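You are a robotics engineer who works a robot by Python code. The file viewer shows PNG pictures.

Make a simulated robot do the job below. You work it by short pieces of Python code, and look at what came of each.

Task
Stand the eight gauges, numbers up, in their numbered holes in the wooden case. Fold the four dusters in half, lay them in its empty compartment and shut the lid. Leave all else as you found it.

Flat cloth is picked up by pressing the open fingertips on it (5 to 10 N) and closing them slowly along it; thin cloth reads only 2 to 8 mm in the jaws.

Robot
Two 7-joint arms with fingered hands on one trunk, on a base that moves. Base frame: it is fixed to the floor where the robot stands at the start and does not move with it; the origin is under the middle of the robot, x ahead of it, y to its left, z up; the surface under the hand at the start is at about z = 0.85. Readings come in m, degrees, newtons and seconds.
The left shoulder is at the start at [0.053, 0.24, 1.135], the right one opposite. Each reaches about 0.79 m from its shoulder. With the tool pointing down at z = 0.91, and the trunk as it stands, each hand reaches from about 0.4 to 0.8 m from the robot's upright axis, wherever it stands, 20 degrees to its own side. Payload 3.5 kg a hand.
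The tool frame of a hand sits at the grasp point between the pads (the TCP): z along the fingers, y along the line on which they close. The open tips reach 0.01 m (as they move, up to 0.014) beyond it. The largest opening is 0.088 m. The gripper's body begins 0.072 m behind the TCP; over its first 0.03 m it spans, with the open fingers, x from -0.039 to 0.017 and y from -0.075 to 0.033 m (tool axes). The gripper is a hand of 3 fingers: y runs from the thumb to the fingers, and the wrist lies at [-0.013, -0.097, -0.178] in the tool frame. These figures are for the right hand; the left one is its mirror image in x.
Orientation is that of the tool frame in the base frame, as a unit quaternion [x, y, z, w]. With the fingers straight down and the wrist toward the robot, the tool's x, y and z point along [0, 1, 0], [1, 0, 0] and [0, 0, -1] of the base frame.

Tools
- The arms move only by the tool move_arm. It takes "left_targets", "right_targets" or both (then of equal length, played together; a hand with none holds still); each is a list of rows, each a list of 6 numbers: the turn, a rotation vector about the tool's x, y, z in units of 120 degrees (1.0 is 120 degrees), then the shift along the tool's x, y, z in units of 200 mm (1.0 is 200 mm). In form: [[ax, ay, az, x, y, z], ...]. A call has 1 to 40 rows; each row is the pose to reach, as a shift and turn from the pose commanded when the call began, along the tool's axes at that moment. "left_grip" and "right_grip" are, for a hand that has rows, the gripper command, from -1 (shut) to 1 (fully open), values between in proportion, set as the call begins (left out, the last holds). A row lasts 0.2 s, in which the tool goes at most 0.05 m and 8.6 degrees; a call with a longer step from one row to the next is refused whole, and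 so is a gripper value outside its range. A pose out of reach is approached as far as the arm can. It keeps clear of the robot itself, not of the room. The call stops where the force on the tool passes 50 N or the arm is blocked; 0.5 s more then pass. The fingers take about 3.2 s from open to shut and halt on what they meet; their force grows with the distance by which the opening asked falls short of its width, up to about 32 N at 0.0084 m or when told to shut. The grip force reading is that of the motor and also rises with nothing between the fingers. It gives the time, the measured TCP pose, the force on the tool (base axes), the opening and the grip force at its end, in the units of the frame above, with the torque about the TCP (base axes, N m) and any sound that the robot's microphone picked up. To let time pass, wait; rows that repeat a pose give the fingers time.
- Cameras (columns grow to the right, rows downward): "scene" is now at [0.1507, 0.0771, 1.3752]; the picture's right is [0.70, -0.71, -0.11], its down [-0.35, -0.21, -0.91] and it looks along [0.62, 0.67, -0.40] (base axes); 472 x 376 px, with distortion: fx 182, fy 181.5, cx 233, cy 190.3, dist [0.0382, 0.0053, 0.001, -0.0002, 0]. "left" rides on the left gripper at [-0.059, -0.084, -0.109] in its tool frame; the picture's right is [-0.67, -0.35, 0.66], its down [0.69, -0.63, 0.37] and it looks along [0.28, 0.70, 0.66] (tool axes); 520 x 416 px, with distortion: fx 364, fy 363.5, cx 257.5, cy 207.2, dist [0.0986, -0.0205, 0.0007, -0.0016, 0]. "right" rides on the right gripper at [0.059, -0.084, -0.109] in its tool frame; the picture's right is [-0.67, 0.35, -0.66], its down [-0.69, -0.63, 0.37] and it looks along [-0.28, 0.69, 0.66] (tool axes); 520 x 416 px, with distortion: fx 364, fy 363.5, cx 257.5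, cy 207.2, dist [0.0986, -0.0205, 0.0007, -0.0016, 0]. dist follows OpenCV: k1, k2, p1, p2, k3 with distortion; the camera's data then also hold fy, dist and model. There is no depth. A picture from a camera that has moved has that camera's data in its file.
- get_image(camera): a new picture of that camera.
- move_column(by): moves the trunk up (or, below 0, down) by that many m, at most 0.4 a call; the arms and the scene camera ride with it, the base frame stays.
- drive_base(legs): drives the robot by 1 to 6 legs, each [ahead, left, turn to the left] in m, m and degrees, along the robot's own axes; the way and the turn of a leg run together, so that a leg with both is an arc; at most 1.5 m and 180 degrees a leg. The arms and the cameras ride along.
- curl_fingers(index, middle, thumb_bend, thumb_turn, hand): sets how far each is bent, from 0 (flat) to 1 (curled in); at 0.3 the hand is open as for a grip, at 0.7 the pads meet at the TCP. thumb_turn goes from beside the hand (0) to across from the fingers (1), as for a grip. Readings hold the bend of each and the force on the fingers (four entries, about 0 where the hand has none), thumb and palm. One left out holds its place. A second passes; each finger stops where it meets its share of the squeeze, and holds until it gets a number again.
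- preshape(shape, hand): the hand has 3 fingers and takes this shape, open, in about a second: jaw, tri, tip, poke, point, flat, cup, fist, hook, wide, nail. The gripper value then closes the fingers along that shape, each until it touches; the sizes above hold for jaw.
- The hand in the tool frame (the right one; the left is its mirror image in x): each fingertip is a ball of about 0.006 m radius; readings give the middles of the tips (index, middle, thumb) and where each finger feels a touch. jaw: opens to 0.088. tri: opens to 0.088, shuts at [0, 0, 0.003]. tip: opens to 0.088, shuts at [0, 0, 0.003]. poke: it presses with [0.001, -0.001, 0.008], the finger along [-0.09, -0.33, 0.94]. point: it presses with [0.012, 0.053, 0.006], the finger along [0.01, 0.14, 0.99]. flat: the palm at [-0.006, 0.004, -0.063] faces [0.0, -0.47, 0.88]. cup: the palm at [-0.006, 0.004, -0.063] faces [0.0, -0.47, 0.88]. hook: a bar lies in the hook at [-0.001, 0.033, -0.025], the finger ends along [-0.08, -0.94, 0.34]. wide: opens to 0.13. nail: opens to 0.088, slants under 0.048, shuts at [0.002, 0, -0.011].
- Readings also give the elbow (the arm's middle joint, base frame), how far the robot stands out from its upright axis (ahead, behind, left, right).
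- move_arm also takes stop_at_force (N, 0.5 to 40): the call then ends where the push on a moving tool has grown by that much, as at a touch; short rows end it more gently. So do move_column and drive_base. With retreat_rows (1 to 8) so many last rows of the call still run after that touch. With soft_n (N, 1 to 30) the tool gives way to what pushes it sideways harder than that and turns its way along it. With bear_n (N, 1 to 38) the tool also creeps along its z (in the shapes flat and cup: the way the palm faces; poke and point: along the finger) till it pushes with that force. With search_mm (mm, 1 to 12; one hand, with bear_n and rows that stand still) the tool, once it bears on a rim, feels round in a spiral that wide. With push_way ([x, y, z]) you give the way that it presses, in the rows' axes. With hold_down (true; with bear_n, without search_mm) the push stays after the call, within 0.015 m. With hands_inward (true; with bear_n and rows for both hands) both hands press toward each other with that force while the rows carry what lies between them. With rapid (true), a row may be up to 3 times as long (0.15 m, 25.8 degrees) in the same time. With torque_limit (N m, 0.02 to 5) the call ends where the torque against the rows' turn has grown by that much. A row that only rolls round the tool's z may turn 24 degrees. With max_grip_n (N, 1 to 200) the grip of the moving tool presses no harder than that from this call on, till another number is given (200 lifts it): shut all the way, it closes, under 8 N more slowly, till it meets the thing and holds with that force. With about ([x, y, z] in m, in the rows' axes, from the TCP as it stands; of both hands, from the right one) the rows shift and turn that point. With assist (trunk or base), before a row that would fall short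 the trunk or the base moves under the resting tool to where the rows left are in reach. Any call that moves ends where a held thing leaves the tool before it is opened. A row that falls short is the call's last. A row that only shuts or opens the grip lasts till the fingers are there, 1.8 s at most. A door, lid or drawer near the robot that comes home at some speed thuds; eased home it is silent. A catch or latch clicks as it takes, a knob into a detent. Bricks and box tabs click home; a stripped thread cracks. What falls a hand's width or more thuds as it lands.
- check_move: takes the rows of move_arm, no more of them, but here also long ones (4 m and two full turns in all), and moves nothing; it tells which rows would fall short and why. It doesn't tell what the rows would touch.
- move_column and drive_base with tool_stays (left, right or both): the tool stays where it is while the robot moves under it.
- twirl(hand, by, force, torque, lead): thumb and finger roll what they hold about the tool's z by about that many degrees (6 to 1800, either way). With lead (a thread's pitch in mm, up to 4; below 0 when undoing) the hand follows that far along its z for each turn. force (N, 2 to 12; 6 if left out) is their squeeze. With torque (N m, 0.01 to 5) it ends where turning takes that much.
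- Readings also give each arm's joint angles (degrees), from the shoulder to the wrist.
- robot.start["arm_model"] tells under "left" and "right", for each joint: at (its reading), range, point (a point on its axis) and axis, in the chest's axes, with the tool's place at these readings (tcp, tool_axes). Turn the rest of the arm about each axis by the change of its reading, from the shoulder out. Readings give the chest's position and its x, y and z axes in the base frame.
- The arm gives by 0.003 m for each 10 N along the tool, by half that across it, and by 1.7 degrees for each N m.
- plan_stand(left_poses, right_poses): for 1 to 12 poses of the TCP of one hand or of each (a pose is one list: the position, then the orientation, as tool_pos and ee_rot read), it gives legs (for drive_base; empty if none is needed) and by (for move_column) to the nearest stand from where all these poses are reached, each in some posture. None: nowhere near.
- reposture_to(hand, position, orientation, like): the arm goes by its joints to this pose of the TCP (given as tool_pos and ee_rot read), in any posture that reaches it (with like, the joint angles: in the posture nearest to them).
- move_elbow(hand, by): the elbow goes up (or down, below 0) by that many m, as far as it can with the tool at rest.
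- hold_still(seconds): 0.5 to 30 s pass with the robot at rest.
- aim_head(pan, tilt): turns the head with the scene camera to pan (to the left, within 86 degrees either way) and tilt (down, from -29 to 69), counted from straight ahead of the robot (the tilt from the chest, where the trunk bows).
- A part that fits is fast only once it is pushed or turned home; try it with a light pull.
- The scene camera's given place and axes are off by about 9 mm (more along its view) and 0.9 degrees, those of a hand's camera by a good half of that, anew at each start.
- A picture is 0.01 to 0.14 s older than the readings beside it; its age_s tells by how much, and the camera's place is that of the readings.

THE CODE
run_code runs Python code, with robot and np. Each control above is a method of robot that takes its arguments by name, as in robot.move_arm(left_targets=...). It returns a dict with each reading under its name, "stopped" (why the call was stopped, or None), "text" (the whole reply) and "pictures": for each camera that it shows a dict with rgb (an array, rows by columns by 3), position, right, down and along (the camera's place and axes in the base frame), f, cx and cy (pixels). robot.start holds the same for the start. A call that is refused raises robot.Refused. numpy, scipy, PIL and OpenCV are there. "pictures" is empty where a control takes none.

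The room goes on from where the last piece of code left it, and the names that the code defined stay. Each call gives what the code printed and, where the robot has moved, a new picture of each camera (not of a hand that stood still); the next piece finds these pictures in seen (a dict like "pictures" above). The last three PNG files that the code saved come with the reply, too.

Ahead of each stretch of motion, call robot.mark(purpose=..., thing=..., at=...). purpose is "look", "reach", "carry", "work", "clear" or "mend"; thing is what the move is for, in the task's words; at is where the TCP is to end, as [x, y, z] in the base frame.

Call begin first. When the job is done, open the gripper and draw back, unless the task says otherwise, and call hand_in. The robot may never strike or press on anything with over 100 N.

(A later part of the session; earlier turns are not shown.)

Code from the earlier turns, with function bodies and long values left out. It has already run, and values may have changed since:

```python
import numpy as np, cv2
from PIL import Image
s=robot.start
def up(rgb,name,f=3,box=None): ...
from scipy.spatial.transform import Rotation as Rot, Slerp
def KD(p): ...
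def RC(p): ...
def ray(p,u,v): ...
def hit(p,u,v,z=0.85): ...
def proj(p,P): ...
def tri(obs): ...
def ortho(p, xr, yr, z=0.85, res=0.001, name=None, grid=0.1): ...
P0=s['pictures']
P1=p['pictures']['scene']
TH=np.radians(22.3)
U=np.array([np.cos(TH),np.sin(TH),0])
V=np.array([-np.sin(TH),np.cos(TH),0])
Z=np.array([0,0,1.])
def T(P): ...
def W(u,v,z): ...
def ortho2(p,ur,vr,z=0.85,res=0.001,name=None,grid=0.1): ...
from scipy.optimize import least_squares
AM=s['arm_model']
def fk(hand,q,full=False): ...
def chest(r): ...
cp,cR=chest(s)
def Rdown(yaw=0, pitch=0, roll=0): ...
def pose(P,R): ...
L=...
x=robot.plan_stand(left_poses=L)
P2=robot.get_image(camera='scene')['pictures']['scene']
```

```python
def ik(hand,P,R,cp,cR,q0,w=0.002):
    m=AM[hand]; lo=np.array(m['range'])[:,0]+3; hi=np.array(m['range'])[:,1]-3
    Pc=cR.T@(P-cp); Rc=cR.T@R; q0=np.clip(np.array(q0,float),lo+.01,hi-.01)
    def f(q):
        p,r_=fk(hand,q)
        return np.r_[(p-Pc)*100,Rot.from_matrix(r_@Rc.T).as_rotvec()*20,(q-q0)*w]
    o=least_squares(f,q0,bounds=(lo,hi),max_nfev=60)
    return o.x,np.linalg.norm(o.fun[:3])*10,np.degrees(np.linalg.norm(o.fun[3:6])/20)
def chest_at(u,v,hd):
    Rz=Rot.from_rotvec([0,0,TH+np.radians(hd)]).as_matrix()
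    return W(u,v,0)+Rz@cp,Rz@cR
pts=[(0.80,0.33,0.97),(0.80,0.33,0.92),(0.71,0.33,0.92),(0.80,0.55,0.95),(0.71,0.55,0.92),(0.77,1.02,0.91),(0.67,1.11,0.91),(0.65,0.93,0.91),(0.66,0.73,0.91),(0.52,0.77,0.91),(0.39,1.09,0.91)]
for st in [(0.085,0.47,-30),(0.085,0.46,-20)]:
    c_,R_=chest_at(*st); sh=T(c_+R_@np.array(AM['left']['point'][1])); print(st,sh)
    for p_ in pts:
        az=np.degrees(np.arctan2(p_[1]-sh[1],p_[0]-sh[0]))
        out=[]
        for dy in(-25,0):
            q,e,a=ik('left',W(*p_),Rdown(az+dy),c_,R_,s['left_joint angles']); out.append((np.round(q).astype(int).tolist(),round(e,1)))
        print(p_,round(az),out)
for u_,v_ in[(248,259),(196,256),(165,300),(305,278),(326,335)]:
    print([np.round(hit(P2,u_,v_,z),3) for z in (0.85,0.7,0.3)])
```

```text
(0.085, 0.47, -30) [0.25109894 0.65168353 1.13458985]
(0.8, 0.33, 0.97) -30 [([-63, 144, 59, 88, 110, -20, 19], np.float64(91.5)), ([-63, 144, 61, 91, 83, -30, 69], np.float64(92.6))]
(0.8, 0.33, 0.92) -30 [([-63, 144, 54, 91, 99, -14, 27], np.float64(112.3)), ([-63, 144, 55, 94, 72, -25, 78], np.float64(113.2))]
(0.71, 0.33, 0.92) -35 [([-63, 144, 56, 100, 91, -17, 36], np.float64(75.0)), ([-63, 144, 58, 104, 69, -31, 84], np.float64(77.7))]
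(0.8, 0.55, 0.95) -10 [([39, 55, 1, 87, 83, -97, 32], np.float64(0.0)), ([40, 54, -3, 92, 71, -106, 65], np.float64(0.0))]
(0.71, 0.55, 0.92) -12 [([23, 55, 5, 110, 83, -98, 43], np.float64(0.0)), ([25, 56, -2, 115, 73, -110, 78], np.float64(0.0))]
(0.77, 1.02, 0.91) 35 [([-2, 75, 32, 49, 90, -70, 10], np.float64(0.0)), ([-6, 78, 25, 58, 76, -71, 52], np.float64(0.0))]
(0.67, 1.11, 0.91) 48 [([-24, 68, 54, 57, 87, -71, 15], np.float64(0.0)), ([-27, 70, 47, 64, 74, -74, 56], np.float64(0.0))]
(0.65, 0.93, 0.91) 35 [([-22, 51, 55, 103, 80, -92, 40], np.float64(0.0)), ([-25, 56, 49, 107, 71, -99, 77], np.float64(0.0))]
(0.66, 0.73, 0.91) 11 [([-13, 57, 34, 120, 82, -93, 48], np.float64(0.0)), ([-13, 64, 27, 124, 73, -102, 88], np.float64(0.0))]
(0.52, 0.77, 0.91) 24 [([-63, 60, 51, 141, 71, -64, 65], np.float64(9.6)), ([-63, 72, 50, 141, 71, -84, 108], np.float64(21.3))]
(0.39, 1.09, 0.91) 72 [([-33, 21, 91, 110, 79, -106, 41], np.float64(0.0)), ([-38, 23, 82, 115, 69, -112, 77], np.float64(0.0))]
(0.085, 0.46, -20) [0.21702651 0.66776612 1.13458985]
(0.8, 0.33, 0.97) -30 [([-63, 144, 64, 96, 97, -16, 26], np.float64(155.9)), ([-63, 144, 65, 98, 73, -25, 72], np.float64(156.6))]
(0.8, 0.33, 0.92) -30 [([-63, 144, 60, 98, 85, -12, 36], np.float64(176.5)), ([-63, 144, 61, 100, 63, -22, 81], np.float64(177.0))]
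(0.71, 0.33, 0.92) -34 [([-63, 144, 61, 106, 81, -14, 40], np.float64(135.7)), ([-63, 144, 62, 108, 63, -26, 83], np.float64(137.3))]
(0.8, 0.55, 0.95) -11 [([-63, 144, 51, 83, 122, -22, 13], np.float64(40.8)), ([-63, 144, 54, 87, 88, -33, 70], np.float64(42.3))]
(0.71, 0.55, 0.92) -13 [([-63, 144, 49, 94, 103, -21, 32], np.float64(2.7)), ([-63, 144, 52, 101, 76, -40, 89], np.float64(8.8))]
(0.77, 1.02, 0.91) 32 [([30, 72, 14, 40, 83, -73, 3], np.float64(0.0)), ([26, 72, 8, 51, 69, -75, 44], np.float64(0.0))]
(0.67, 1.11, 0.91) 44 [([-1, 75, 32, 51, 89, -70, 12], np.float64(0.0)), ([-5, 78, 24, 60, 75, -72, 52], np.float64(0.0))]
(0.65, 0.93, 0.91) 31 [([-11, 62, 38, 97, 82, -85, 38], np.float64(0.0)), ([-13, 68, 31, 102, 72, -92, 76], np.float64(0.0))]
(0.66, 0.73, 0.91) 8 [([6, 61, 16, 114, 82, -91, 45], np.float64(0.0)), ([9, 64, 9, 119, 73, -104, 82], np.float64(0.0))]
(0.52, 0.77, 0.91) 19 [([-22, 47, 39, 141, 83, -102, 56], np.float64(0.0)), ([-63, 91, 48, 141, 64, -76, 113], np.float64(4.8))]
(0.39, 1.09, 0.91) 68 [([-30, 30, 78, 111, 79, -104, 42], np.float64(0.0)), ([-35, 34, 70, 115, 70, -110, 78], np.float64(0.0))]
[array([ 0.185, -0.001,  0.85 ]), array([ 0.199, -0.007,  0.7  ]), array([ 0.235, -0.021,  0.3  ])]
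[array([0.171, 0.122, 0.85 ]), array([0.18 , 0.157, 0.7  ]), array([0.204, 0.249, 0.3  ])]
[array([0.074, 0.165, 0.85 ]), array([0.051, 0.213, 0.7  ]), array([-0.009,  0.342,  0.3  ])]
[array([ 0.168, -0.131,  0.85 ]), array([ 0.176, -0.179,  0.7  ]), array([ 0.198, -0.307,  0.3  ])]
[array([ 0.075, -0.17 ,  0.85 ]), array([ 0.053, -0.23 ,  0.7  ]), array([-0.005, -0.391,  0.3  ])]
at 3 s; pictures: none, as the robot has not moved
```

```python
tgt=W(0.08,0.45,0); print(tgt)
robot.mark(purpose="reach",thing="the gauges",at=list(np.array(s['left_tool_pos'])+tgt))
r=robot.drive_base(legs=[[float(tgt[0]),float(tgt[1]),0.0]])
print(r['text'])
P3=robot.get_image(camera='scene')['pictures']['scene']
r=robot.aim_head(pan=52,tilt=36)
def pic(c): return robot.get_image(camera=c)['pictures'][c]
P4=pic('scene'); L1=pic('left'); R1=pic('right')
print(r['left_tool_pos'],r['left_ee_rot'])
up(P4['rgb'],'a.png',3); up(P3['rgb'],'b.png',2)
```

```text
[-0.09673849  0.44670087  0.        ]
clock: 6.5
left_tool_pos: [0.2821, 0.8801, 1.1891]
left_ee_rot: [0.708, 0.706, -0.002, 0.001]
left_wrist_force: [0.4, -0.5, -0.2]
left_wrist_torque: [0.18, -0.02, 0.28]
left_width: 0.0876
left_grip_force: 0.2
left_shape: jaw
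left_bend: [0.3, 0.3, 0.3, 0.97]
left_finger forces: [0.1, 0.0, 0.2, 0.1, 0.0, 0.1]
left_fingertips: [[-0.0041, 0.0485, 0.0026], [0.0092, 0.05, 0.0027], [-0.0003, -0.0496, 0.0013]]
left_joint angles: [-5.6, 97.3, 56.9, 110.7, 135.0, -113.9, 63.3]
left_elbow: [-0.021, 0.988, 1.193]
right_tool_pos: [0.3643, 0.5261, 1.1473]
right_ee_rot: [0.707, 0.707, -0.002, 0.0]
right_wrist_force: [1.4, -0.8, -0.6]
right_wrist_torque: [0.06, 0.04, -0.01]
right_width: 0.0876
right_grip_force: 0.0
right_shape: jaw
right_bend: [0.3, 0.3, 0.3, 0.97]
right_finger forces: [0.0, 0.0, 0.0, 0.0, 0.1, 0.0]
right_fingertips: [[0.0052, 0.0491, 0.0022], [-0.0083, 0.0501, 0.0028], [0.0001, -0.0504, 0.0013]]
right_joint angles: [133.7, 33.6, -85.6, 94.8, -120.6, 98.7, -119.7]
right_elbow: [0.22, 0.227, 1.344]
trunk travel left (down, up): [-0.216, 0.238]
robot x, y, heading: [-0.0962, 0.4525, -0.0]
stands out: [0.52, 0.24, 0.6, 0.3]
chest position: [-0.0788, 0.4549, 1.139]
chest axes: [[0.9883, -0.002, -0.1525], [0.0016, 1.0, -0.0031], [0.1525, 0.0028, 0.9883]]
head pan, tilt: [10.0, 56.0]
[0.2824, 0.8782, 1.1896] [0.708, 0.706, -0.001, 0.0]
at 8 s; pictures: scene, right, left, a.png, b.png
```

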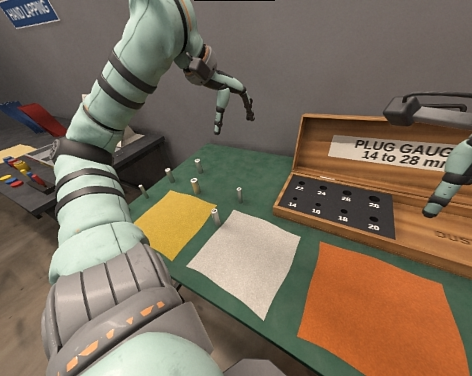

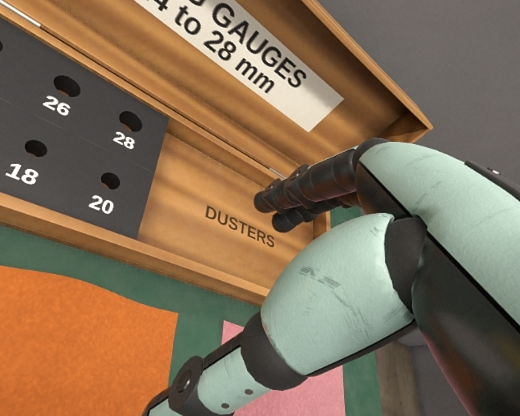

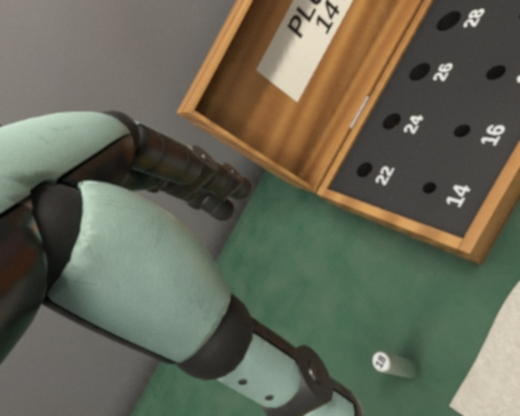

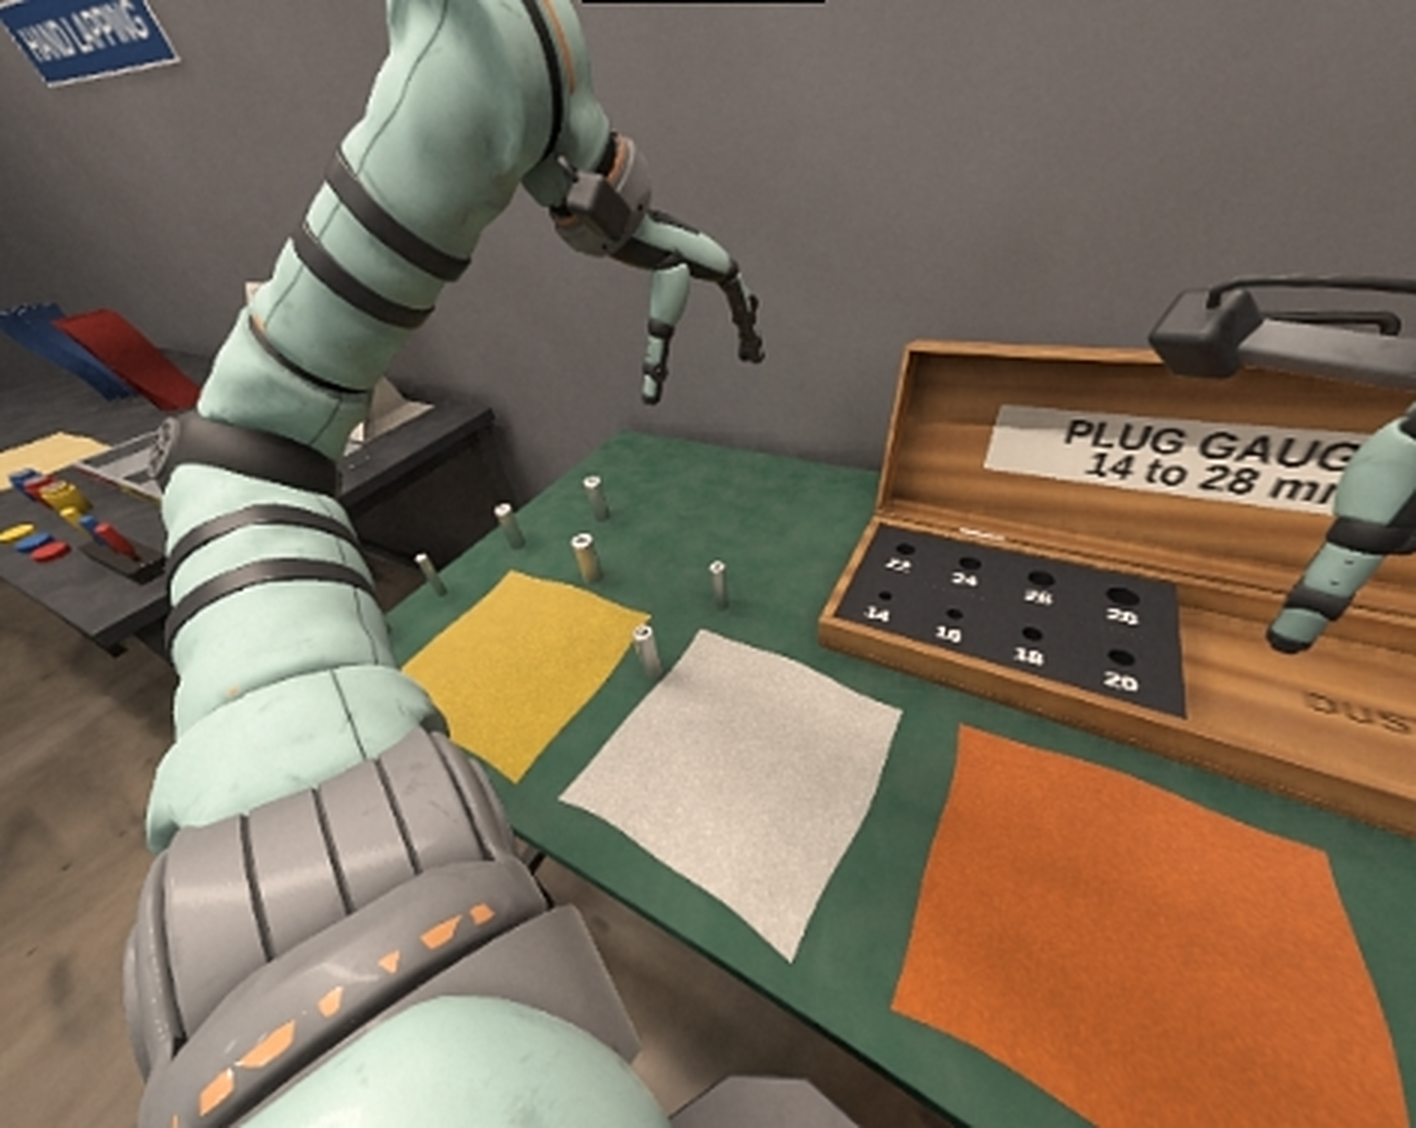

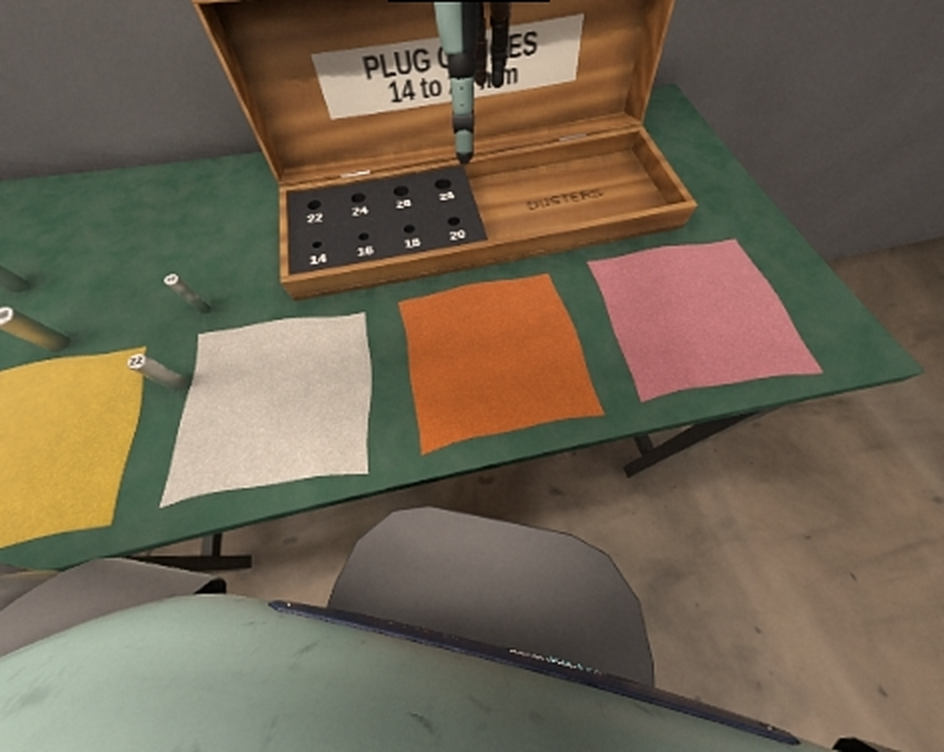

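```python
up(L1['rgb'],'a.png',2.5); up(R1['rgb'],'b.png',2.5); up(P4['rgb'],'c.png',7,(120,140,300,260))
```

```text
at 8 s; pictures: a.png, b.png, c.png
```

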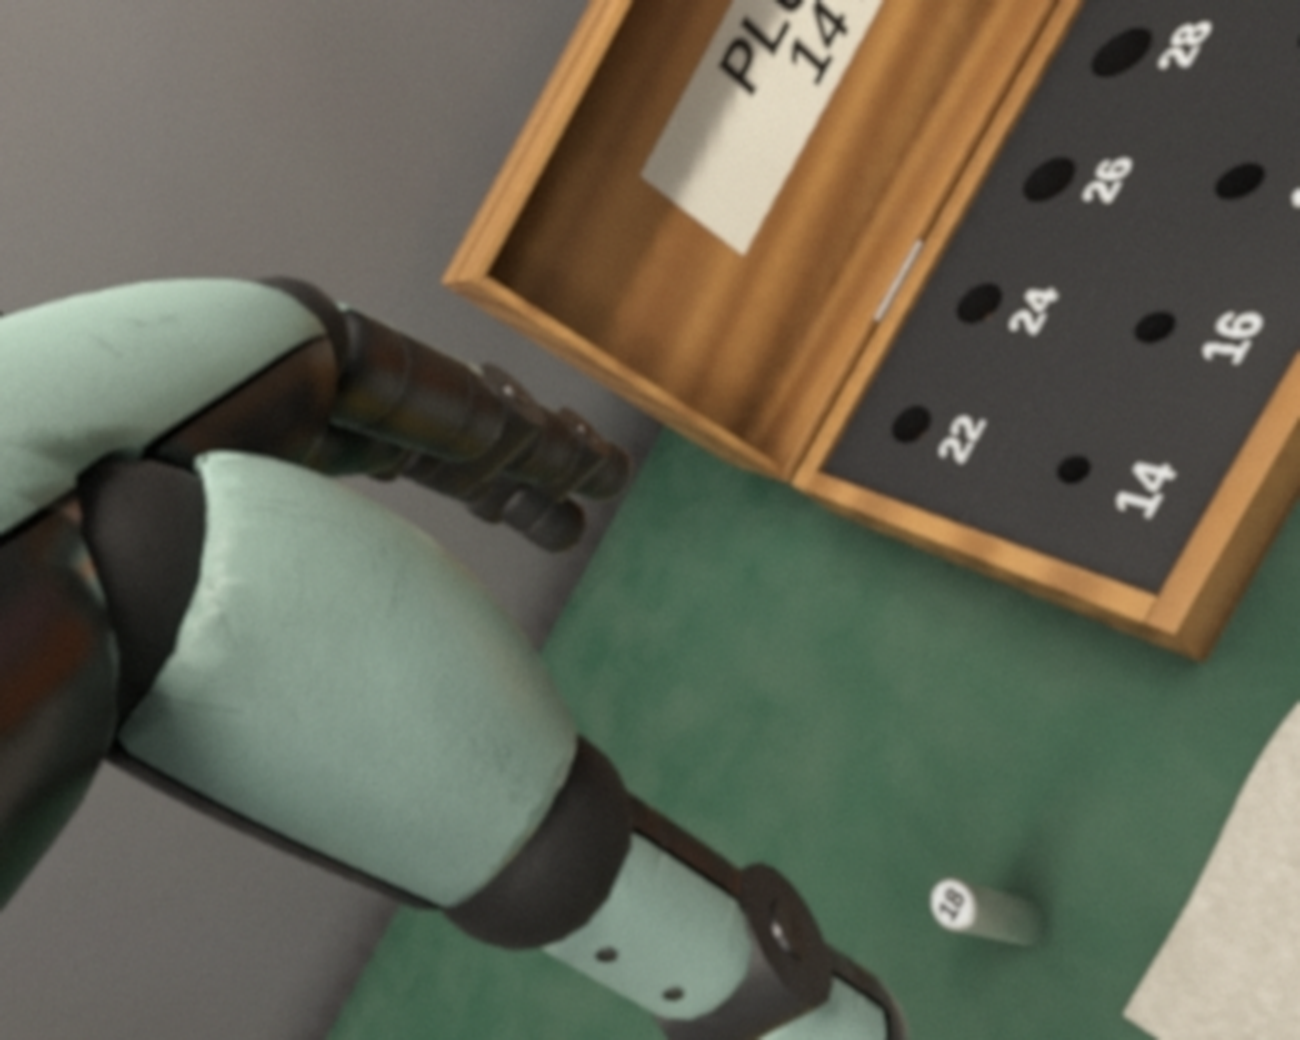

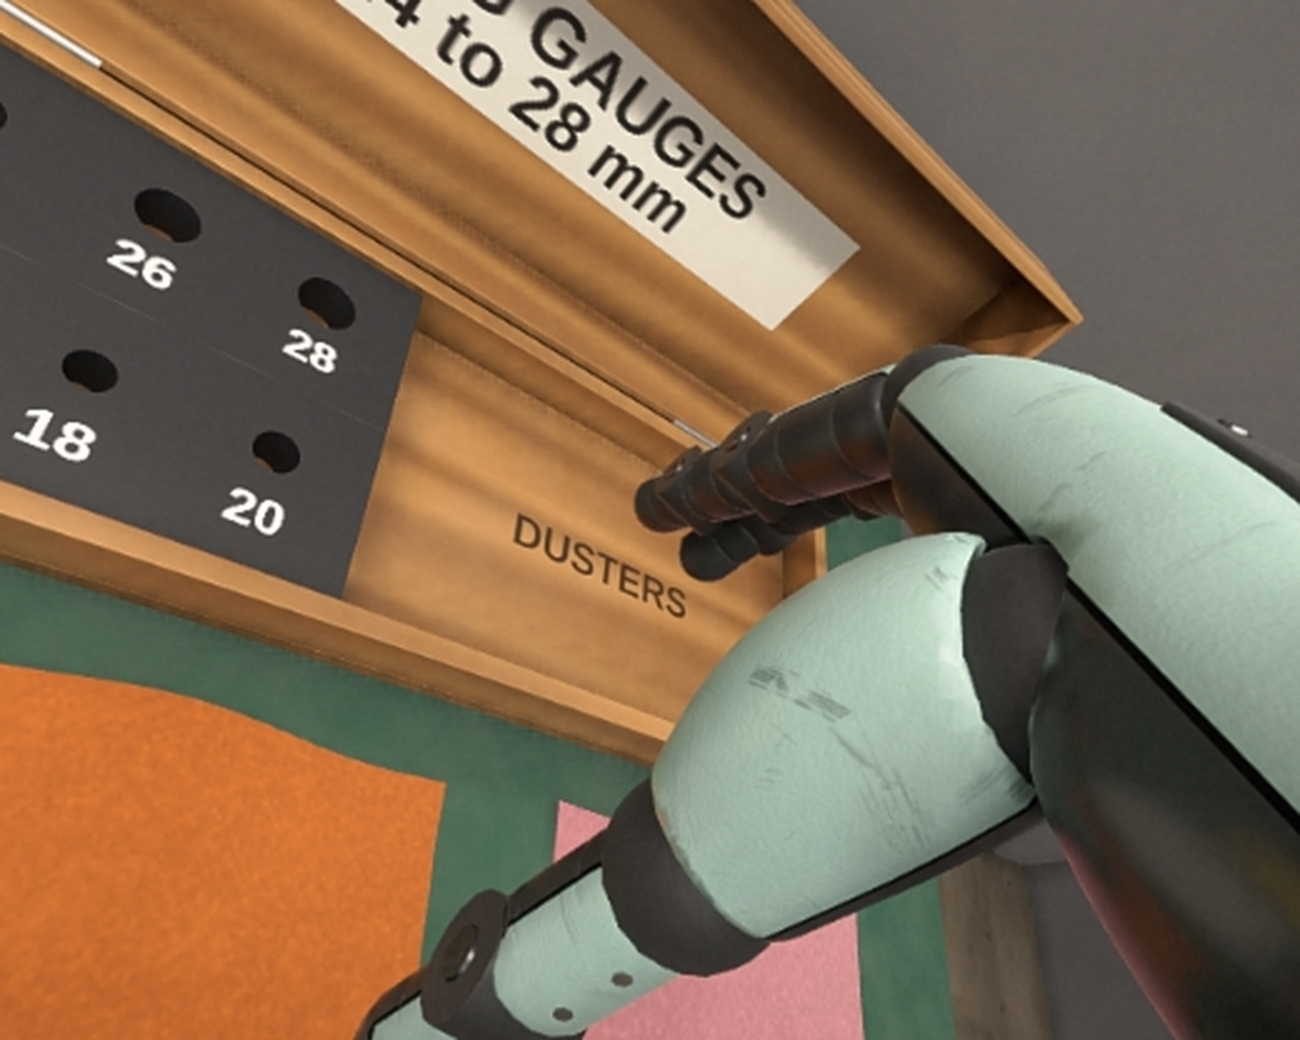

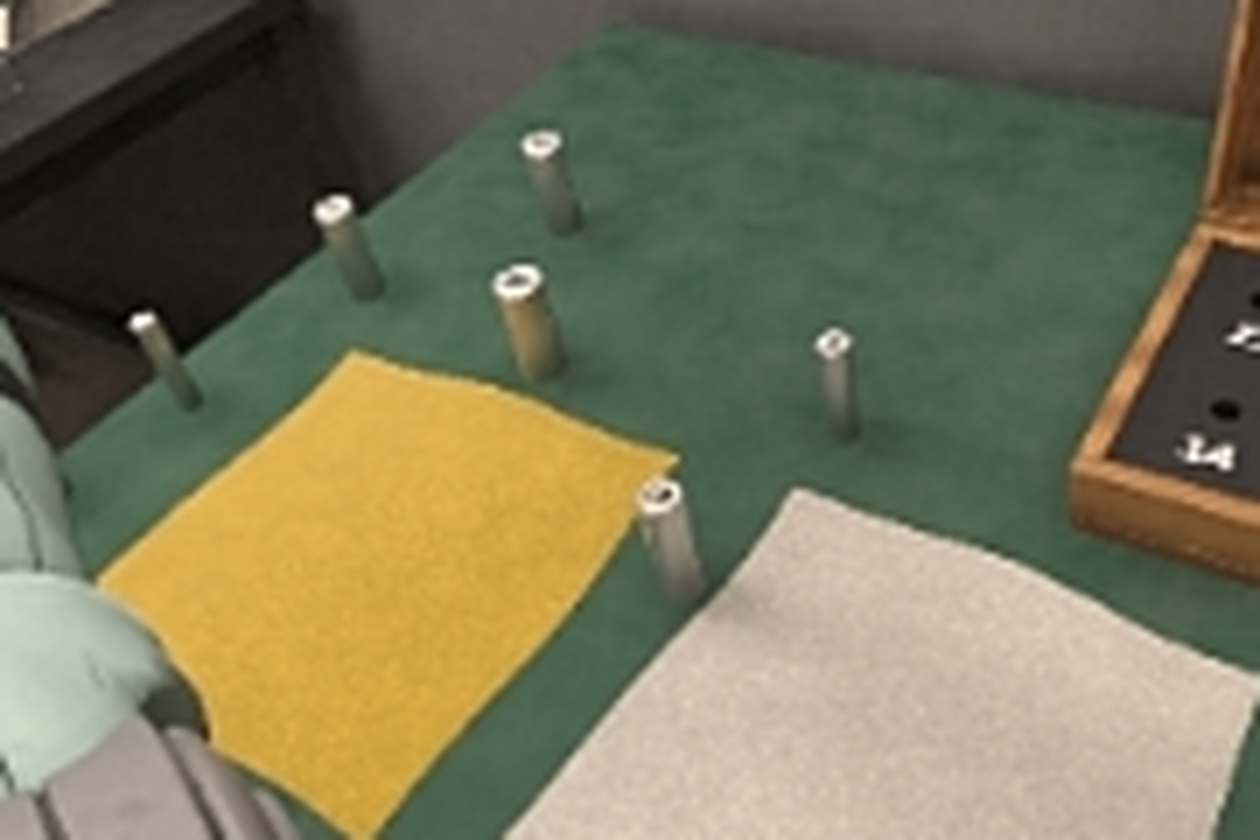

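```python
from scipy import ndimage as ndi
OBS=[]   # (cam, picture, name, u, v, sigma)
CAL={'scene':np.zeros(6),'left':np.zeros(6),'right':np.zeros(6)}
def cal(p,cam,c=None):
    c=CAL[cam] if c is None else c
    R=RC(p); q=dict(p); q['position']=np.array(p['position'])+R.T@c[:3]
    Rn=Rot.from_rotvec(c[3:]).as_matrix()@R
    q['right'],q['down'],q['along']=Rn; return q
def blob(p,u,v,rad,dark=True,k=6):
    g=np.asarray(p['rgb']).astype(np.float32); g=g.min(2) if not dark else g[...,1]
    n=int(rad*k); xs=u+np.arange(-n,n+1)/k; ys=v+np.arange(-n,n+1)/k
    X,Y=np.meshgrid(xs,ys); a=cv2.remap(g,X.astype(np.float32),Y.astype(np.float32),cv2.INTER_LINEAR,borderMode=cv2.BORDER_REPLICATE)
    a=cv2.GaussianBlur(a,(0,0),k*0.4)
    rr=np.hypot(X-u,Y-v); bg=np.median(a[(rr>rad*0.8)&(rr<rad)])
    fg=np.percentile(a[rr<rad*0.45],15 if dark else 90)
    m=(a<(bg+fg)/2) if dark else (a>(0.35*bg+0.65*fg))
    if not dark: m=ndi.binary_closing(m,iterations=k//2)
    m=ndi.binary_fill_holes(m&(rr<rad)); lab,nl=ndi.label(m)
    if nl==0: return None
    sc=[((lab==i)&(rr<rad*0.6)).sum() for i in range(1,nl+1)]; mm=(lab==1+int(np.argmax(sc))).astype(np.uint8)
    c=max(cv2.findContours(mm,cv2.RETR_EXTERNAL,cv2.CHAIN_APPROX_NONE)[0],key=len)
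    hull=np.zeros_like(mm); cv2.fillConvexPoly(hull,cv2.convexHull(c),1)
    c=max(cv2.findContours(hull,cv2.RETR_EXTERNAL,cv2.CHAIN_APPROX_NONE)[0],key=len)
    (cx,cy),(w,h),an=cv2.fitEllipse(c)
    return xs[0]+cx/k,ys[0]+cy/k,w/k,h/k
def add(cam,p,name,u,v,sig=0.7): OBS.append((cam,p,name,float(u),float(v),sig))
def addb(cam,p,name,X,Y,f,rad,dark=True,sig=0.4,off=(0,0)):
    u,v=X/f-0.5+off[0],Y/f-0.5+off[1]; b=blob(p,u,v,rad,dark); b=blob(p,b[0],b[1],rad,dark)
    if np.hypot(b[0]-u,b[1]-v)>2.5: print('far',name,np.round(b,1),u,v)
    add(cam,p,name,b[0],b[1],sig)
def addm(cam,p,name,X,Y,f,sig=0.8,off=(0,0)): add(cam,p,name,X/f-0.5+off[0],Y/f-0.5+off[1],sig)
for n,X,Y in[(28,1121,51),(26,1048,179),(24,980,302),(22,911,423),(18,1240,181),(16,1155,326),(14,1073,469)]: addb('left',L1,'h%d'%n,X,Y,2.5,17)
for n,X,Y in[(26,168,215),(28,327,304),(18,90,371),(20,276,452)]: addb('right',R1,'h%d'%n,X,Y,2.5,18)
for n,X,Y in[(22,905,549),(24,970,563),(26,1041,578),(28,1123,595),(14,885,595),(16,954,613),(18,1031,633),(20,1121,657)]: addb('scene',P4,'h%d'%n,X,Y,3,8 if n>19 else 6)
for n,X,Y in[(22,314,204),(24,358,197),(26,401,190),(28,443,184),(14,317,244),(16,363,236),(18,409,229),(20,453,221)]: addb('scene',P3,'h%d'%n,X,Y,2,6)
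for n,X,Y in[(22,36,311),(24,115,302),(26,188,294),(28,260,285),(16,95,363),(18,176,352),(20,252,342)]: addb('scene',P2,'h%d'%n,X,Y,3,7)
for n,X,Y in[(22,973,380),(24,1018,397),(26,1068,416),(28,1126,439),(14,928,402),(16,971,422),(18,1018,444),(20,1073,469)]: addm('scene',P1,'h%d'%n,X,Y,3,0.6)
addb('left',P0['left'],'h28',247,288,1,16,off=(.5,.5)); addb('left',P0['left'],'h20',286,321,1,12,off=(.5,.5))
addb('left',L1,'g18',952,904,2.5,16,False)
for n,X,Y in[('g18',834,343),('g22',659,496),('gA',518,281),('gB',541,145),('gC',334,209),('gD',142,321)]: addm('scene',P4,n,X,Y,7,0.4,(120,140))
addm('scene',P3,'g18',171,280,2,.5); addm('scene',P3,'g22',137,362,2,.5)
for n,X,Y in[('g18',421,683),('g22',333,735),('gA',323,675),('gB',359,632),('gC',272,656)]: addm('scene',P0['scene'],n,X,Y,3,0.6)
for n,X,Y in[('g18',816,358),('g22',743,382),('gA',739,329),('gB',770,296)]: addm('scene',P1,n,X,Y,3,0.6)
# duster corners (far left/right, near left/right)
addm('left',L1,'wFL',1123,1015,2.5); addm('scene',P4,'wFL',797,488,7,.5,(120,140)); addm('scene',P3,'wFL',198,333,2); addm('scene',P1,'wFL',791,404,3);addm('scene',P0['scene'],'wFL',408,735,3)
addm('right',R1,'oFR',446,783,2.5); addm('scene',P4,'oFR',1327,852,3); addm('scene',P3,'oFR',549,274,2); addm('scene',P2,'oFR',399,425,3); addm('scene',P1,'oFR',1109,601,3); addm('left',P0['left'],'oFR',421.5,280.5,1); addm('scene',P0['scene'],'oFR',735,819,3)
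addm('right',R1,'pFL',559,800,2.5); addm('scene',P3,'pFL',587,262,2); addm('scene',P2,'pFL',462,408,3); addm('scene',P1,'pFL',1188,640,3); addm('left',P0['left'],'pFL',444.5,227.5,1); addm('scene',P0['scene'],'pFL',792,831,3)
addm('right',P0['right'],'pFR',86.5,215.5,1); addm('scene',P3,'pFR',736,239,2); addm('scene',P2,'pFR',685,379,3); addm('scene',P0['scene'],'pFR',1055,912,3)
for n,a,b in[('oNL',(892,1008),(422,455)),('wNR',(793,963),(368,473)),('wNL',(559,799),(160,507)),('wFR',(902,711),(365,312)),('oFL',(960,725),(398,302)),('yNR',(517,782),(111,525)),('yFR',(651,614),(146,347))]:
    addm('scene',P4,n,*a,3); addm('scene',P3,n,*b,2)
addm('scene',P2,'oNL',76,706,3); addm('scene',P1,'oNL',770,572,3); addm('scene',P0['scene'],'oNL',404,969,3); addm('scene',P0['scene'],'wNR',345,955,3)
addm('scene',P2,'oNR',391,638,3); addm('scene',P1,'oNR',925,722,3); addm('scene',P0['scene'],'oNR',633,1076,3); addm('scene',P3,'oNR',604,414,2)
addm('scene',P2,'pNL',454,619,3); addm('scene',P1,'pNL',981,768,3); addm('scene',P0['scene'],'pNL',697,1095,3); addm('scene',P3,'pNL',641,402,2)
addm('scene',P2,'pNR',719,575,3); addm('scene',P3,'pNR',823,372,2)
PTS={}
FIX=[]  # (cam, point in told camera frame, u, v, sigma, picture)
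def bundle(show=True):
    names=sorted({o[2] for o in OBS if sum(x[2]==o[2] for x in OBS)>1})
    for n in names:
        if n not in PTS: PTS[n]=tri([(cal(o[1],o[0]),o[3],o[4]) for o in OBS if o[2]==n])[0]
    cams=['scene','left','right']; pics={}
    for o in OBS:
        if o[2] in names: pics.setdefault(id(o[1]),[]).append(o)
    keys=list(pics); nP=len(names)
    x0=np.r_[np.concatenate([CAL[c] for c in cams]),np.concatenate([PTS[n] for n in names]),np.zeros(6*len(keys))]
    def f(x,det=False):
        Pn=x[18:18+3*nP].reshape(-1,3); res=[]; d=[]; E=x[18+3*nP:].reshape(-1,6)
        for k,e in zip(keys,E):
            os_=pics[k]; cam=os_[0][0]; i=cams.index(cam); q=cal(os_[0][1],cam,x[6*i:6*i+6]+e)
            uv=proj(q,Pn[[names.index(o[2]) for o in os_]])-np.array([[o[3],o[4]] for o in os_])
            res.append((uv/np.array([[o[5]] for o in os_])).ravel()); d+=[(cam,o[2],np.round(e_,1)) for o,e_ in zip(os_,uv) if np.hypot(*e_)>2.5*o[5]]
            res.append(e[:3]/0.0006); res.append(e[3:]/0.0015)
        for cam,p,Pw,u,v,sg in FIX:
            i=cams.index(cam); res.append((proj(cal(p,cam,x[6*i:6*i+6]),Pw)[0]-[u,v])/sg)
        for i,c in enumerate(cams):
            k=1 if c=='scene' else .6
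            res.append(x[6*i:6*i+3]/(0.006*k)); res.append(x[6*i+3:6*i+6]/(0.010*k))
        H=[Pn[names.index(n),2] for n in names if n[0]=='h']; res.append((np.array(H)-np.mean(H))/0.0002)
        H=[Pn[names.index(n),2] for n in names if n[0]=='g']; res.append((np.array(H)-np.mean(H))/0.0005)
        H=[Pn[names.index(n),2] for n in names if n[0] in 'wopy']; res.append((np.array(H)-np.mean(H))/0.0005)
        return d if det else np.concatenate(res)
    o=least_squares(f,x0,loss='soft_l1',f_scale=2,x_scale=0.001,max_nfev=15)
    for i,c in enumerate(cams): CAL[c]=o.x[6*i:6*i+6]
    for i,n in enumerate(names): PTS[n]=o.x[18+3*i:21+3*i]
    if show:
        print('cost',round(o.cost,1),'n',len(o.fun),'outliers',f(o.x,True))
        for c in cams: print(c,np.round(CAL[c][:3]*1000,1),np.round(np.degrees(CAL[c][3:]),2))
        for n in names: print(n,np.round(T(PTS[n]),4),end='; ')
np.set_printoptions(suppress=True,linewidth=200)
import time; t0=time.time(); bundle(); print(time.time()-t0)
```

```text
cost 15.9 n 321 outliers []
scene [-0.6 -7.  -3.2] [-0.13  0.47  0.61]
left [-0.7  2.2 10.6] [-0.08  0.19  0.03]
right [ 4.4 -1.9  1. ] [-0.12 -0.14  0.16]
g18 [0.6575 0.7572 0.9182]; g22 [0.5295 0.7804 0.9181]; gA [0.6354 0.9547 0.9182]; gB [0.7613 1.0375 0.9182]; gC [0.6523 1.1211 0.9182]; h14 [0.7158 0.5684 0.8893]; h16 [0.7167 0.4943 0.8893]; h18 [0.7174 0.4205 0.8893]; h20 [0.7183 0.3465 0.8893]; h22 [0.8075 0.5696 0.8893]; h24 [0.8084 0.4955 0.8893]; h26 [0.8091 0.4216 0.8893]; h28 [0.8099 0.3477 0.8892]; oFL [0.6058 0.4608 0.8512]; oFR [0.6085 0.2125 0.8512]; oNL [0.3554 0.4601 0.8512]; oNR [0.3587 0.2115 0.8512]; pFL [0.6158 0.1448 0.8513]; pFR [ 0.6062 -0.1042  0.8512]; pNL [0.3656 0.1571 0.8512]; pNR [ 0.3567 -0.0891  0.8512]; wFL [0.6116 0.7627 0.8512]; wFR [0.5979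 0.5139 0.8512]; wNL [0.3609 0.7783 0.8512]; wNR [0.3462 0.53   0.8512]; yFR [0.6053 0.8341 0.8512]; yNR [0.3538 0.8295 0.8512]; 1.6861276626586914
at 8 s; pictures: none, as the robot has not moved
```

```python
S=r
def cur(h,r=None):
    r=S if r is None else r
    return np.array(r[h+'_tool_pos'],float),Rot.from_quat(r[h+'_ee_rot']).as_matrix()
def draw(p,cam,pts,name,f=2.5,box=None,rad=None,polys=()):
    q=cal(p,cam); im=Image.fromarray(np.asarray(p['rgb']).astype(np.uint8)); x0=y0=0
    if box: im=im.crop(box); x0,y0=box[:2]
    im=np.array(im.resize((int(im.width*f),int(im.height*f)),Image.LANCZOS))
    for P in pts:
        uv=proj(q,P)[0]; c=(int(round((uv[0]+.5-x0)*f*16)),int(round((uv[1]+.5-y0)*f*16)))
        rr=3 if rad is None else rad/np.linalg.norm(P-q['position'])*p['f']*f
        cv2.circle(im,c,int(rr*16),(255,0,0),1,cv2.LINE_AA,4)
    for pl in polys:
        uv=(proj(q,pl)+.5-[x0,y0])*f
        cv2.polylines(im,[np.round(uv*16).astype(np.int32)],False,(0,255,255),1,cv2.LINE_AA,4)
    Image.fromarray(im).save(name)
def tips(h,r=None):
    r=S if r is None else r
    P,R=cur(h,r); return [P+R@np.array(t) for t in r[h+'_fingertips']]
draw(L1,'left',tips('left'),'a.png',8,(190,150,290,240),0.006)
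draw(R1,'right',tips('right'),'b.png',8,(230,160,330,250),0.006)

def plan(P0_,R0_,wps,v=0.04,w=7.0,blend=0.04,acc=0.012,vend=0.0):
    """wps: [(P,R or None[,speed per row])]; rounded corners, eased ends; gives poses, one a row"""
    Ps=[np.array(P0_,float)]; Rs=[R0_]; Vs=[]
    for wp in wps:
        Ps.append(np.array(wp[0],float)); Rs.append(Rs[-1] if wp[1] is None else wp[1]); Vs.append(wp[2] if len(wp)>2 else v)
    ang=[np.degrees(Rot.from_matrix(Rs[i].T@Rs[i+1]).magnitude()) for i in range(len(wps))]
    d=[max(np.linalg.norm(Ps[i+1]-Ps[i]),ang[i]*v/w,1e-5) for i in range(len(wps))]
    sk=np.r_[0,np.cumsum(d)]; N=2000; ss=np.linspace(0,sk[-1],N)
    Pd=np.stack([np.interp(ss,sk,[p[k] for p in Ps]) for k in range(3)],1); sr=ss.copy()
    for i in range(1,len(Ps)-1):
        b=min(blend,d[i-1]*.5,d[i]*.5); m=np.abs(ss-sk[i])<b; t=((ss[m]-sk[i]+b)/(2*b))[:,None]
        A=Ps[i]+(Ps[i-1]-Ps[i])*b/d[i-1]; B=Ps[i]+(Ps[i+1]-Ps[i])*b/d[i]
        Pd[m]=(1-t)**2*A+2*t*(1-t)*Ps[i]+t*t*B
    vm=np.array(Vs)[np.clip(np.searchsorted(sk,ss,side='right')-1,0,len(Vs)-1)].astype(float); ds=ss[1]
    vm[0]=min(vm[0],acc*.4); vm[-1]=min(vm[-1],max(vend,acc*.25))
    for i in range(1,N): vm[i]=min(vm[i],np.sqrt(vm[i-1]**2+2*acc*ds))
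    for i in range(N-2,-1,-1): vm[i]=min(vm[i],np.sqrt(vm[i+1]**2+2*acc*ds))
    tt=np.r_[0,np.cumsum(2*ds/(vm[1:]+vm[:-1]))]; sl=Slerp(sk,Rot.from_matrix(np.array(Rs)))
    def at(n):
        sq=np.minimum(np.interp(np.arange(1,n+1)/n*tt[-1],tt,ss),sk[-1])
        return [(np.array([np.interp(x,ss,Pd[:,k]) for k in range(3)]),sl(x).as_matrix()) for x in sq]
    return int(np.ceil(tt[-1])),at
def rows(P,R,poses): return [[float(x) for x in np.r_[Rot.from_matrix(R.T@Rk).as_rotvec()/np.radians(120),R.T@(Pk-P)/0.2]] for Pk,Rk in poses]
def brief(r,hs=('left','right')):
    print('t',r['clock'],'stopped',r['stopped'],'base',r['robot x, y, heading'],'chest',r['chest position'])
    for h in hs:
        P,R=cur(h,r); Rr=Rot.from_matrix(R@Rdown().T).as_euler('ZYX',degrees=True)
        print(h,np.round(T(P),4),'ypr',np.round(Rr,1),'F',np.round(T(r[h+'_wrist_force']),1),'M',r[h+'_wrist_torque'],'w',r[h+'_width'],'g',r[h+'_grip_force'],'ff',r[h+'_finger forces'],'q',np.round(r[h+'_joint angles']).astype(int).tolist(),'elb',np.round(T(r[h+'_elbow']),2))
    known=('clock','left_','right_','trunk travel','robot x','stands out','chest ','head pan')
    ex=[l for l in r['text'].split('\n') if not l.startswith(known)]
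    if ex: print('>>',ex)
def go(left=None,right=None,lg=None,rg=None,check=False,pad=0,opt={},show=True,**kw):
    global S
    pl={h:plan(*cur(h),w_,**opt) for h,w_ in(('left',left),('right',right)) if w_}
    n=max(x[0] for x in pl.values()); a={}
    for h,x in pl.items():
        rw=rows(*cur(h),x[1](n)); a[h+'_targets']=rw+[rw[-1]]*pad
    if check: print(n,'rows',robot.check_move(**a)['text']); return
    if lg is not None: a['left_grip']=lg
    if rg is not None: a['right_grip']=rg
    S=robot.move_arm(**a,**kw)
    if show: brief(S,list(pl))
    return S
def grip(w): return float(np.clip(w/0.088*2-1,-1,1))
def mark(purpose,thing,P): robot.mark(purpose=purpose,thing=thing,at=[float(x) for x in P])
def SH(h='left'):
    c_,R_=chest(S); return T(c_+R_@np.array(AM[h]['point'][1]))
print(SH(),SH('right'),T(cur('left')[0]),T(cur('right')[0]))
g=T(PTS['g18'])
go(left=[(W(g[0],g[1],0.99),Rdown(-5))],right=[(np.array([0.34,0.20,1.10]),Rdown(-22))],check=True)
go(left=[(W(g[0],g[1],0.99),Rdown(-5)),(W(g[0],g[1],0.905),None),(W(g[0],g[1],0.99),None),(W(0.717,0.42,0.99),Rdown(-35)),(W(0.717,0.42,0.92),None)],check=True)
```

```text
[0.22229857 0.65636976 1.13461368] [0.06227945 0.2130512  1.16379362] [0.59451762 0.70536076 1.1896    ] [0.5363349  0.34660727 1.1473    ]
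11 rows every row is in reach
left fingertips at the last pose, as now bent (base frame): [[0.368, 0.959, 0.99], [0.365, 0.973, 0.989], [0.272, 0.935, 0.991]]
right fingertips at the last pose, as now bent (base frame): [[0.388, 0.205, 1.1], [0.389, 0.191, 1.099], [0.289, 0.199, 1.101]]
23 rows every row is in reach
left fingertips at the last pose, as now bent (base frame): [[0.55, 0.645, 0.92], [0.554, 0.658, 0.919], [0.454, 0.671, 0.921]]
at 8 s; pictures: scene, a.png, b.png
```

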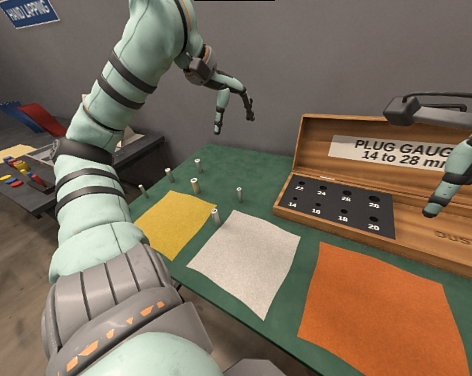

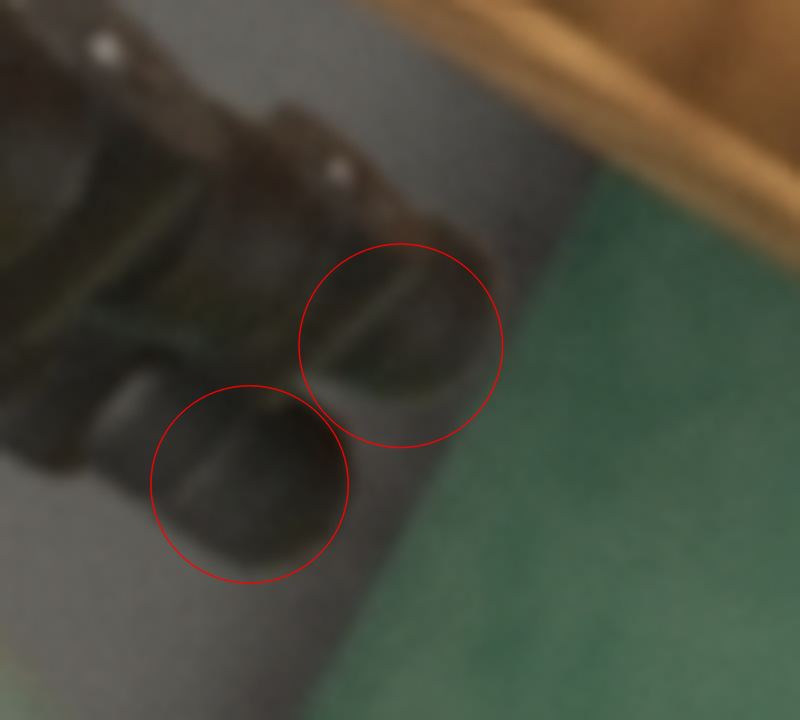

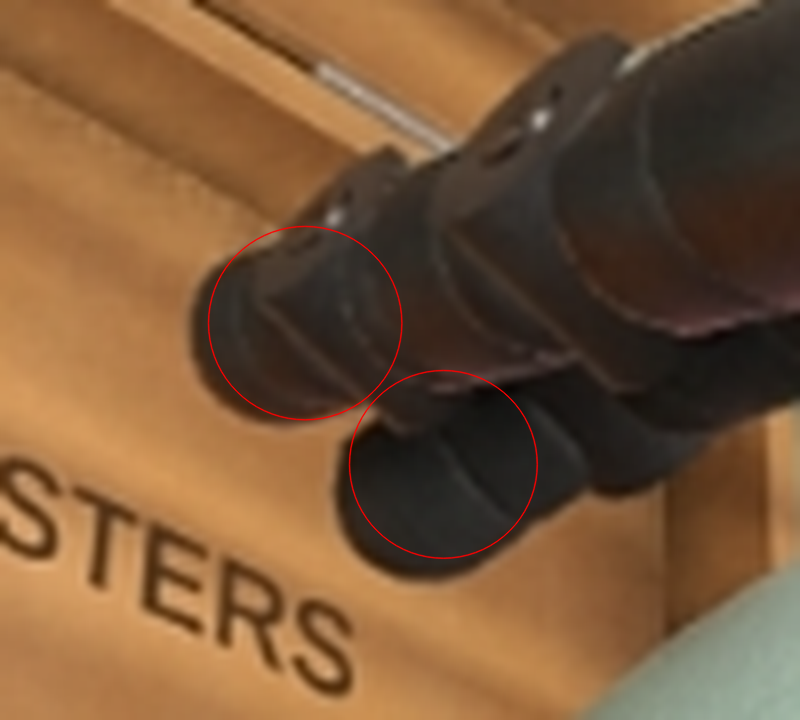

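```python
tl=tips('left'); tr=tips('right')
FIX+= [('left',L1,tl[0],190+398/8-.5,150+312/8-.5,2.0),('left',L1,tl[1],190+252/8-.5,150+472/8-.5,1.5),
       ('right',R1,tr[0],230+286/8-.5,160+328/8-.5,2.0),('right',R1,tr[1],230+428/8-.5,160+486/8-.5,1.5)]
bundle()
g=T(PTS['g18'])
mark('reach','gauge 18',W(g[0],g[1],0.906))
go(left=[(W(g[0],g[1],1.04),Rdown(-8)),(W(g[0],g[1],0.965),None)],right=[(np.array([0.34,0.17,1.10]),Rdown(-22))],lg=grip(0.042))
L2=pic('left')
draw(L2,'left',[PTS['g18']],'a.png',2.5,rad=0.009)
```

```text
cost 17.5 n 329 outliers []
scene [-0.8 -7.1 -3.2] [-0.14  0.48  0.62]
left [-0.6  3.5 10.8] [-0.17  0.23  0.07]
right [ 5.7 -3.   1. ] [-0.07  0.    0.2 ]
g18 [0.6576 0.7576 0.9183]; g22 [0.5295 0.7808 0.9183]; gA [0.6354 0.9552 0.9183]; gB [0.7614 1.0381 0.9183]; gC [0.6524 1.1217 0.9183]; h14 [0.7161 0.5689 0.8893]; h16 [0.7171 0.4948 0.8893]; h18 [0.7178 0.4209 0.8893]; h20 [0.7186 0.3468 0.8893]; h22 [0.8078 0.57   0.8893]; h24 [0.8088 0.4959 0.8893]; h26 [0.8095 0.422  0.8893]; h28 [0.8104 0.3481 0.8893]; oFL [0.6061 0.4612 0.8513]; oFR [0.6088 0.2128 0.8513]; oNL [0.3556 0.4604 0.8513]; oNR [0.3589 0.2117 0.8513]; pFL [0.6161 0.1451 0.8514]; pFR [ 0.6067 -0.104   0.8513]; pNL [0.3658 0.1573 0.8513]; pNR [ 0.357  -0.0889  0.8513]; wFL [0.6119 0.763  0.8513]; wFR [0.5981 0.5143 0.8513]; wNL [0.361  0.7786 0.8513]; wNR [0.3463 0.5303 0.8513]; yFR [0.6054 0.8346 0.8513]; yNR [0.3538 0.8298 0.8513]; t 11.4 stopped None base [-0.0961, 0.4523, -0.0] chest [-0.0794, 0.4518, 1.1389]
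left [0.6557 0.7575 0.9673] ypr [-8.1 -0.1  0.2] F [ 0.5  0.6 -1.5] M [-0.09, -0.1, 0.04] w 0.0413 g 0.1 ff [0.0, 0.0, 0.0, 0.0, 0.1, 0.0] q [-8, 73, 30, 116, 90, -90, 56] elb [0.33 0.93 1.06]
right [0.3785 0.0277 1.102 ] ypr [-21.8  -0.3   0. ] F [ 1.  -0.3 -0.7] M [0.13, 0.01, -0.25] w 0.0876 g 0.0 ff [0.0, 0.1, 0.1, 0.1, 0.0, 0.0] q [119, 102, -90, 131, -118, 81, -145] elb [ 0.02 -0.07  1.26]
>> ["left joints allow a turn about the tool's z of: [100.0, -80.0]", "right joints allow a turn about the tool's z of: [350.0, -20.0]"]
at 11 s; pictures: scene, right, left, a.png
```

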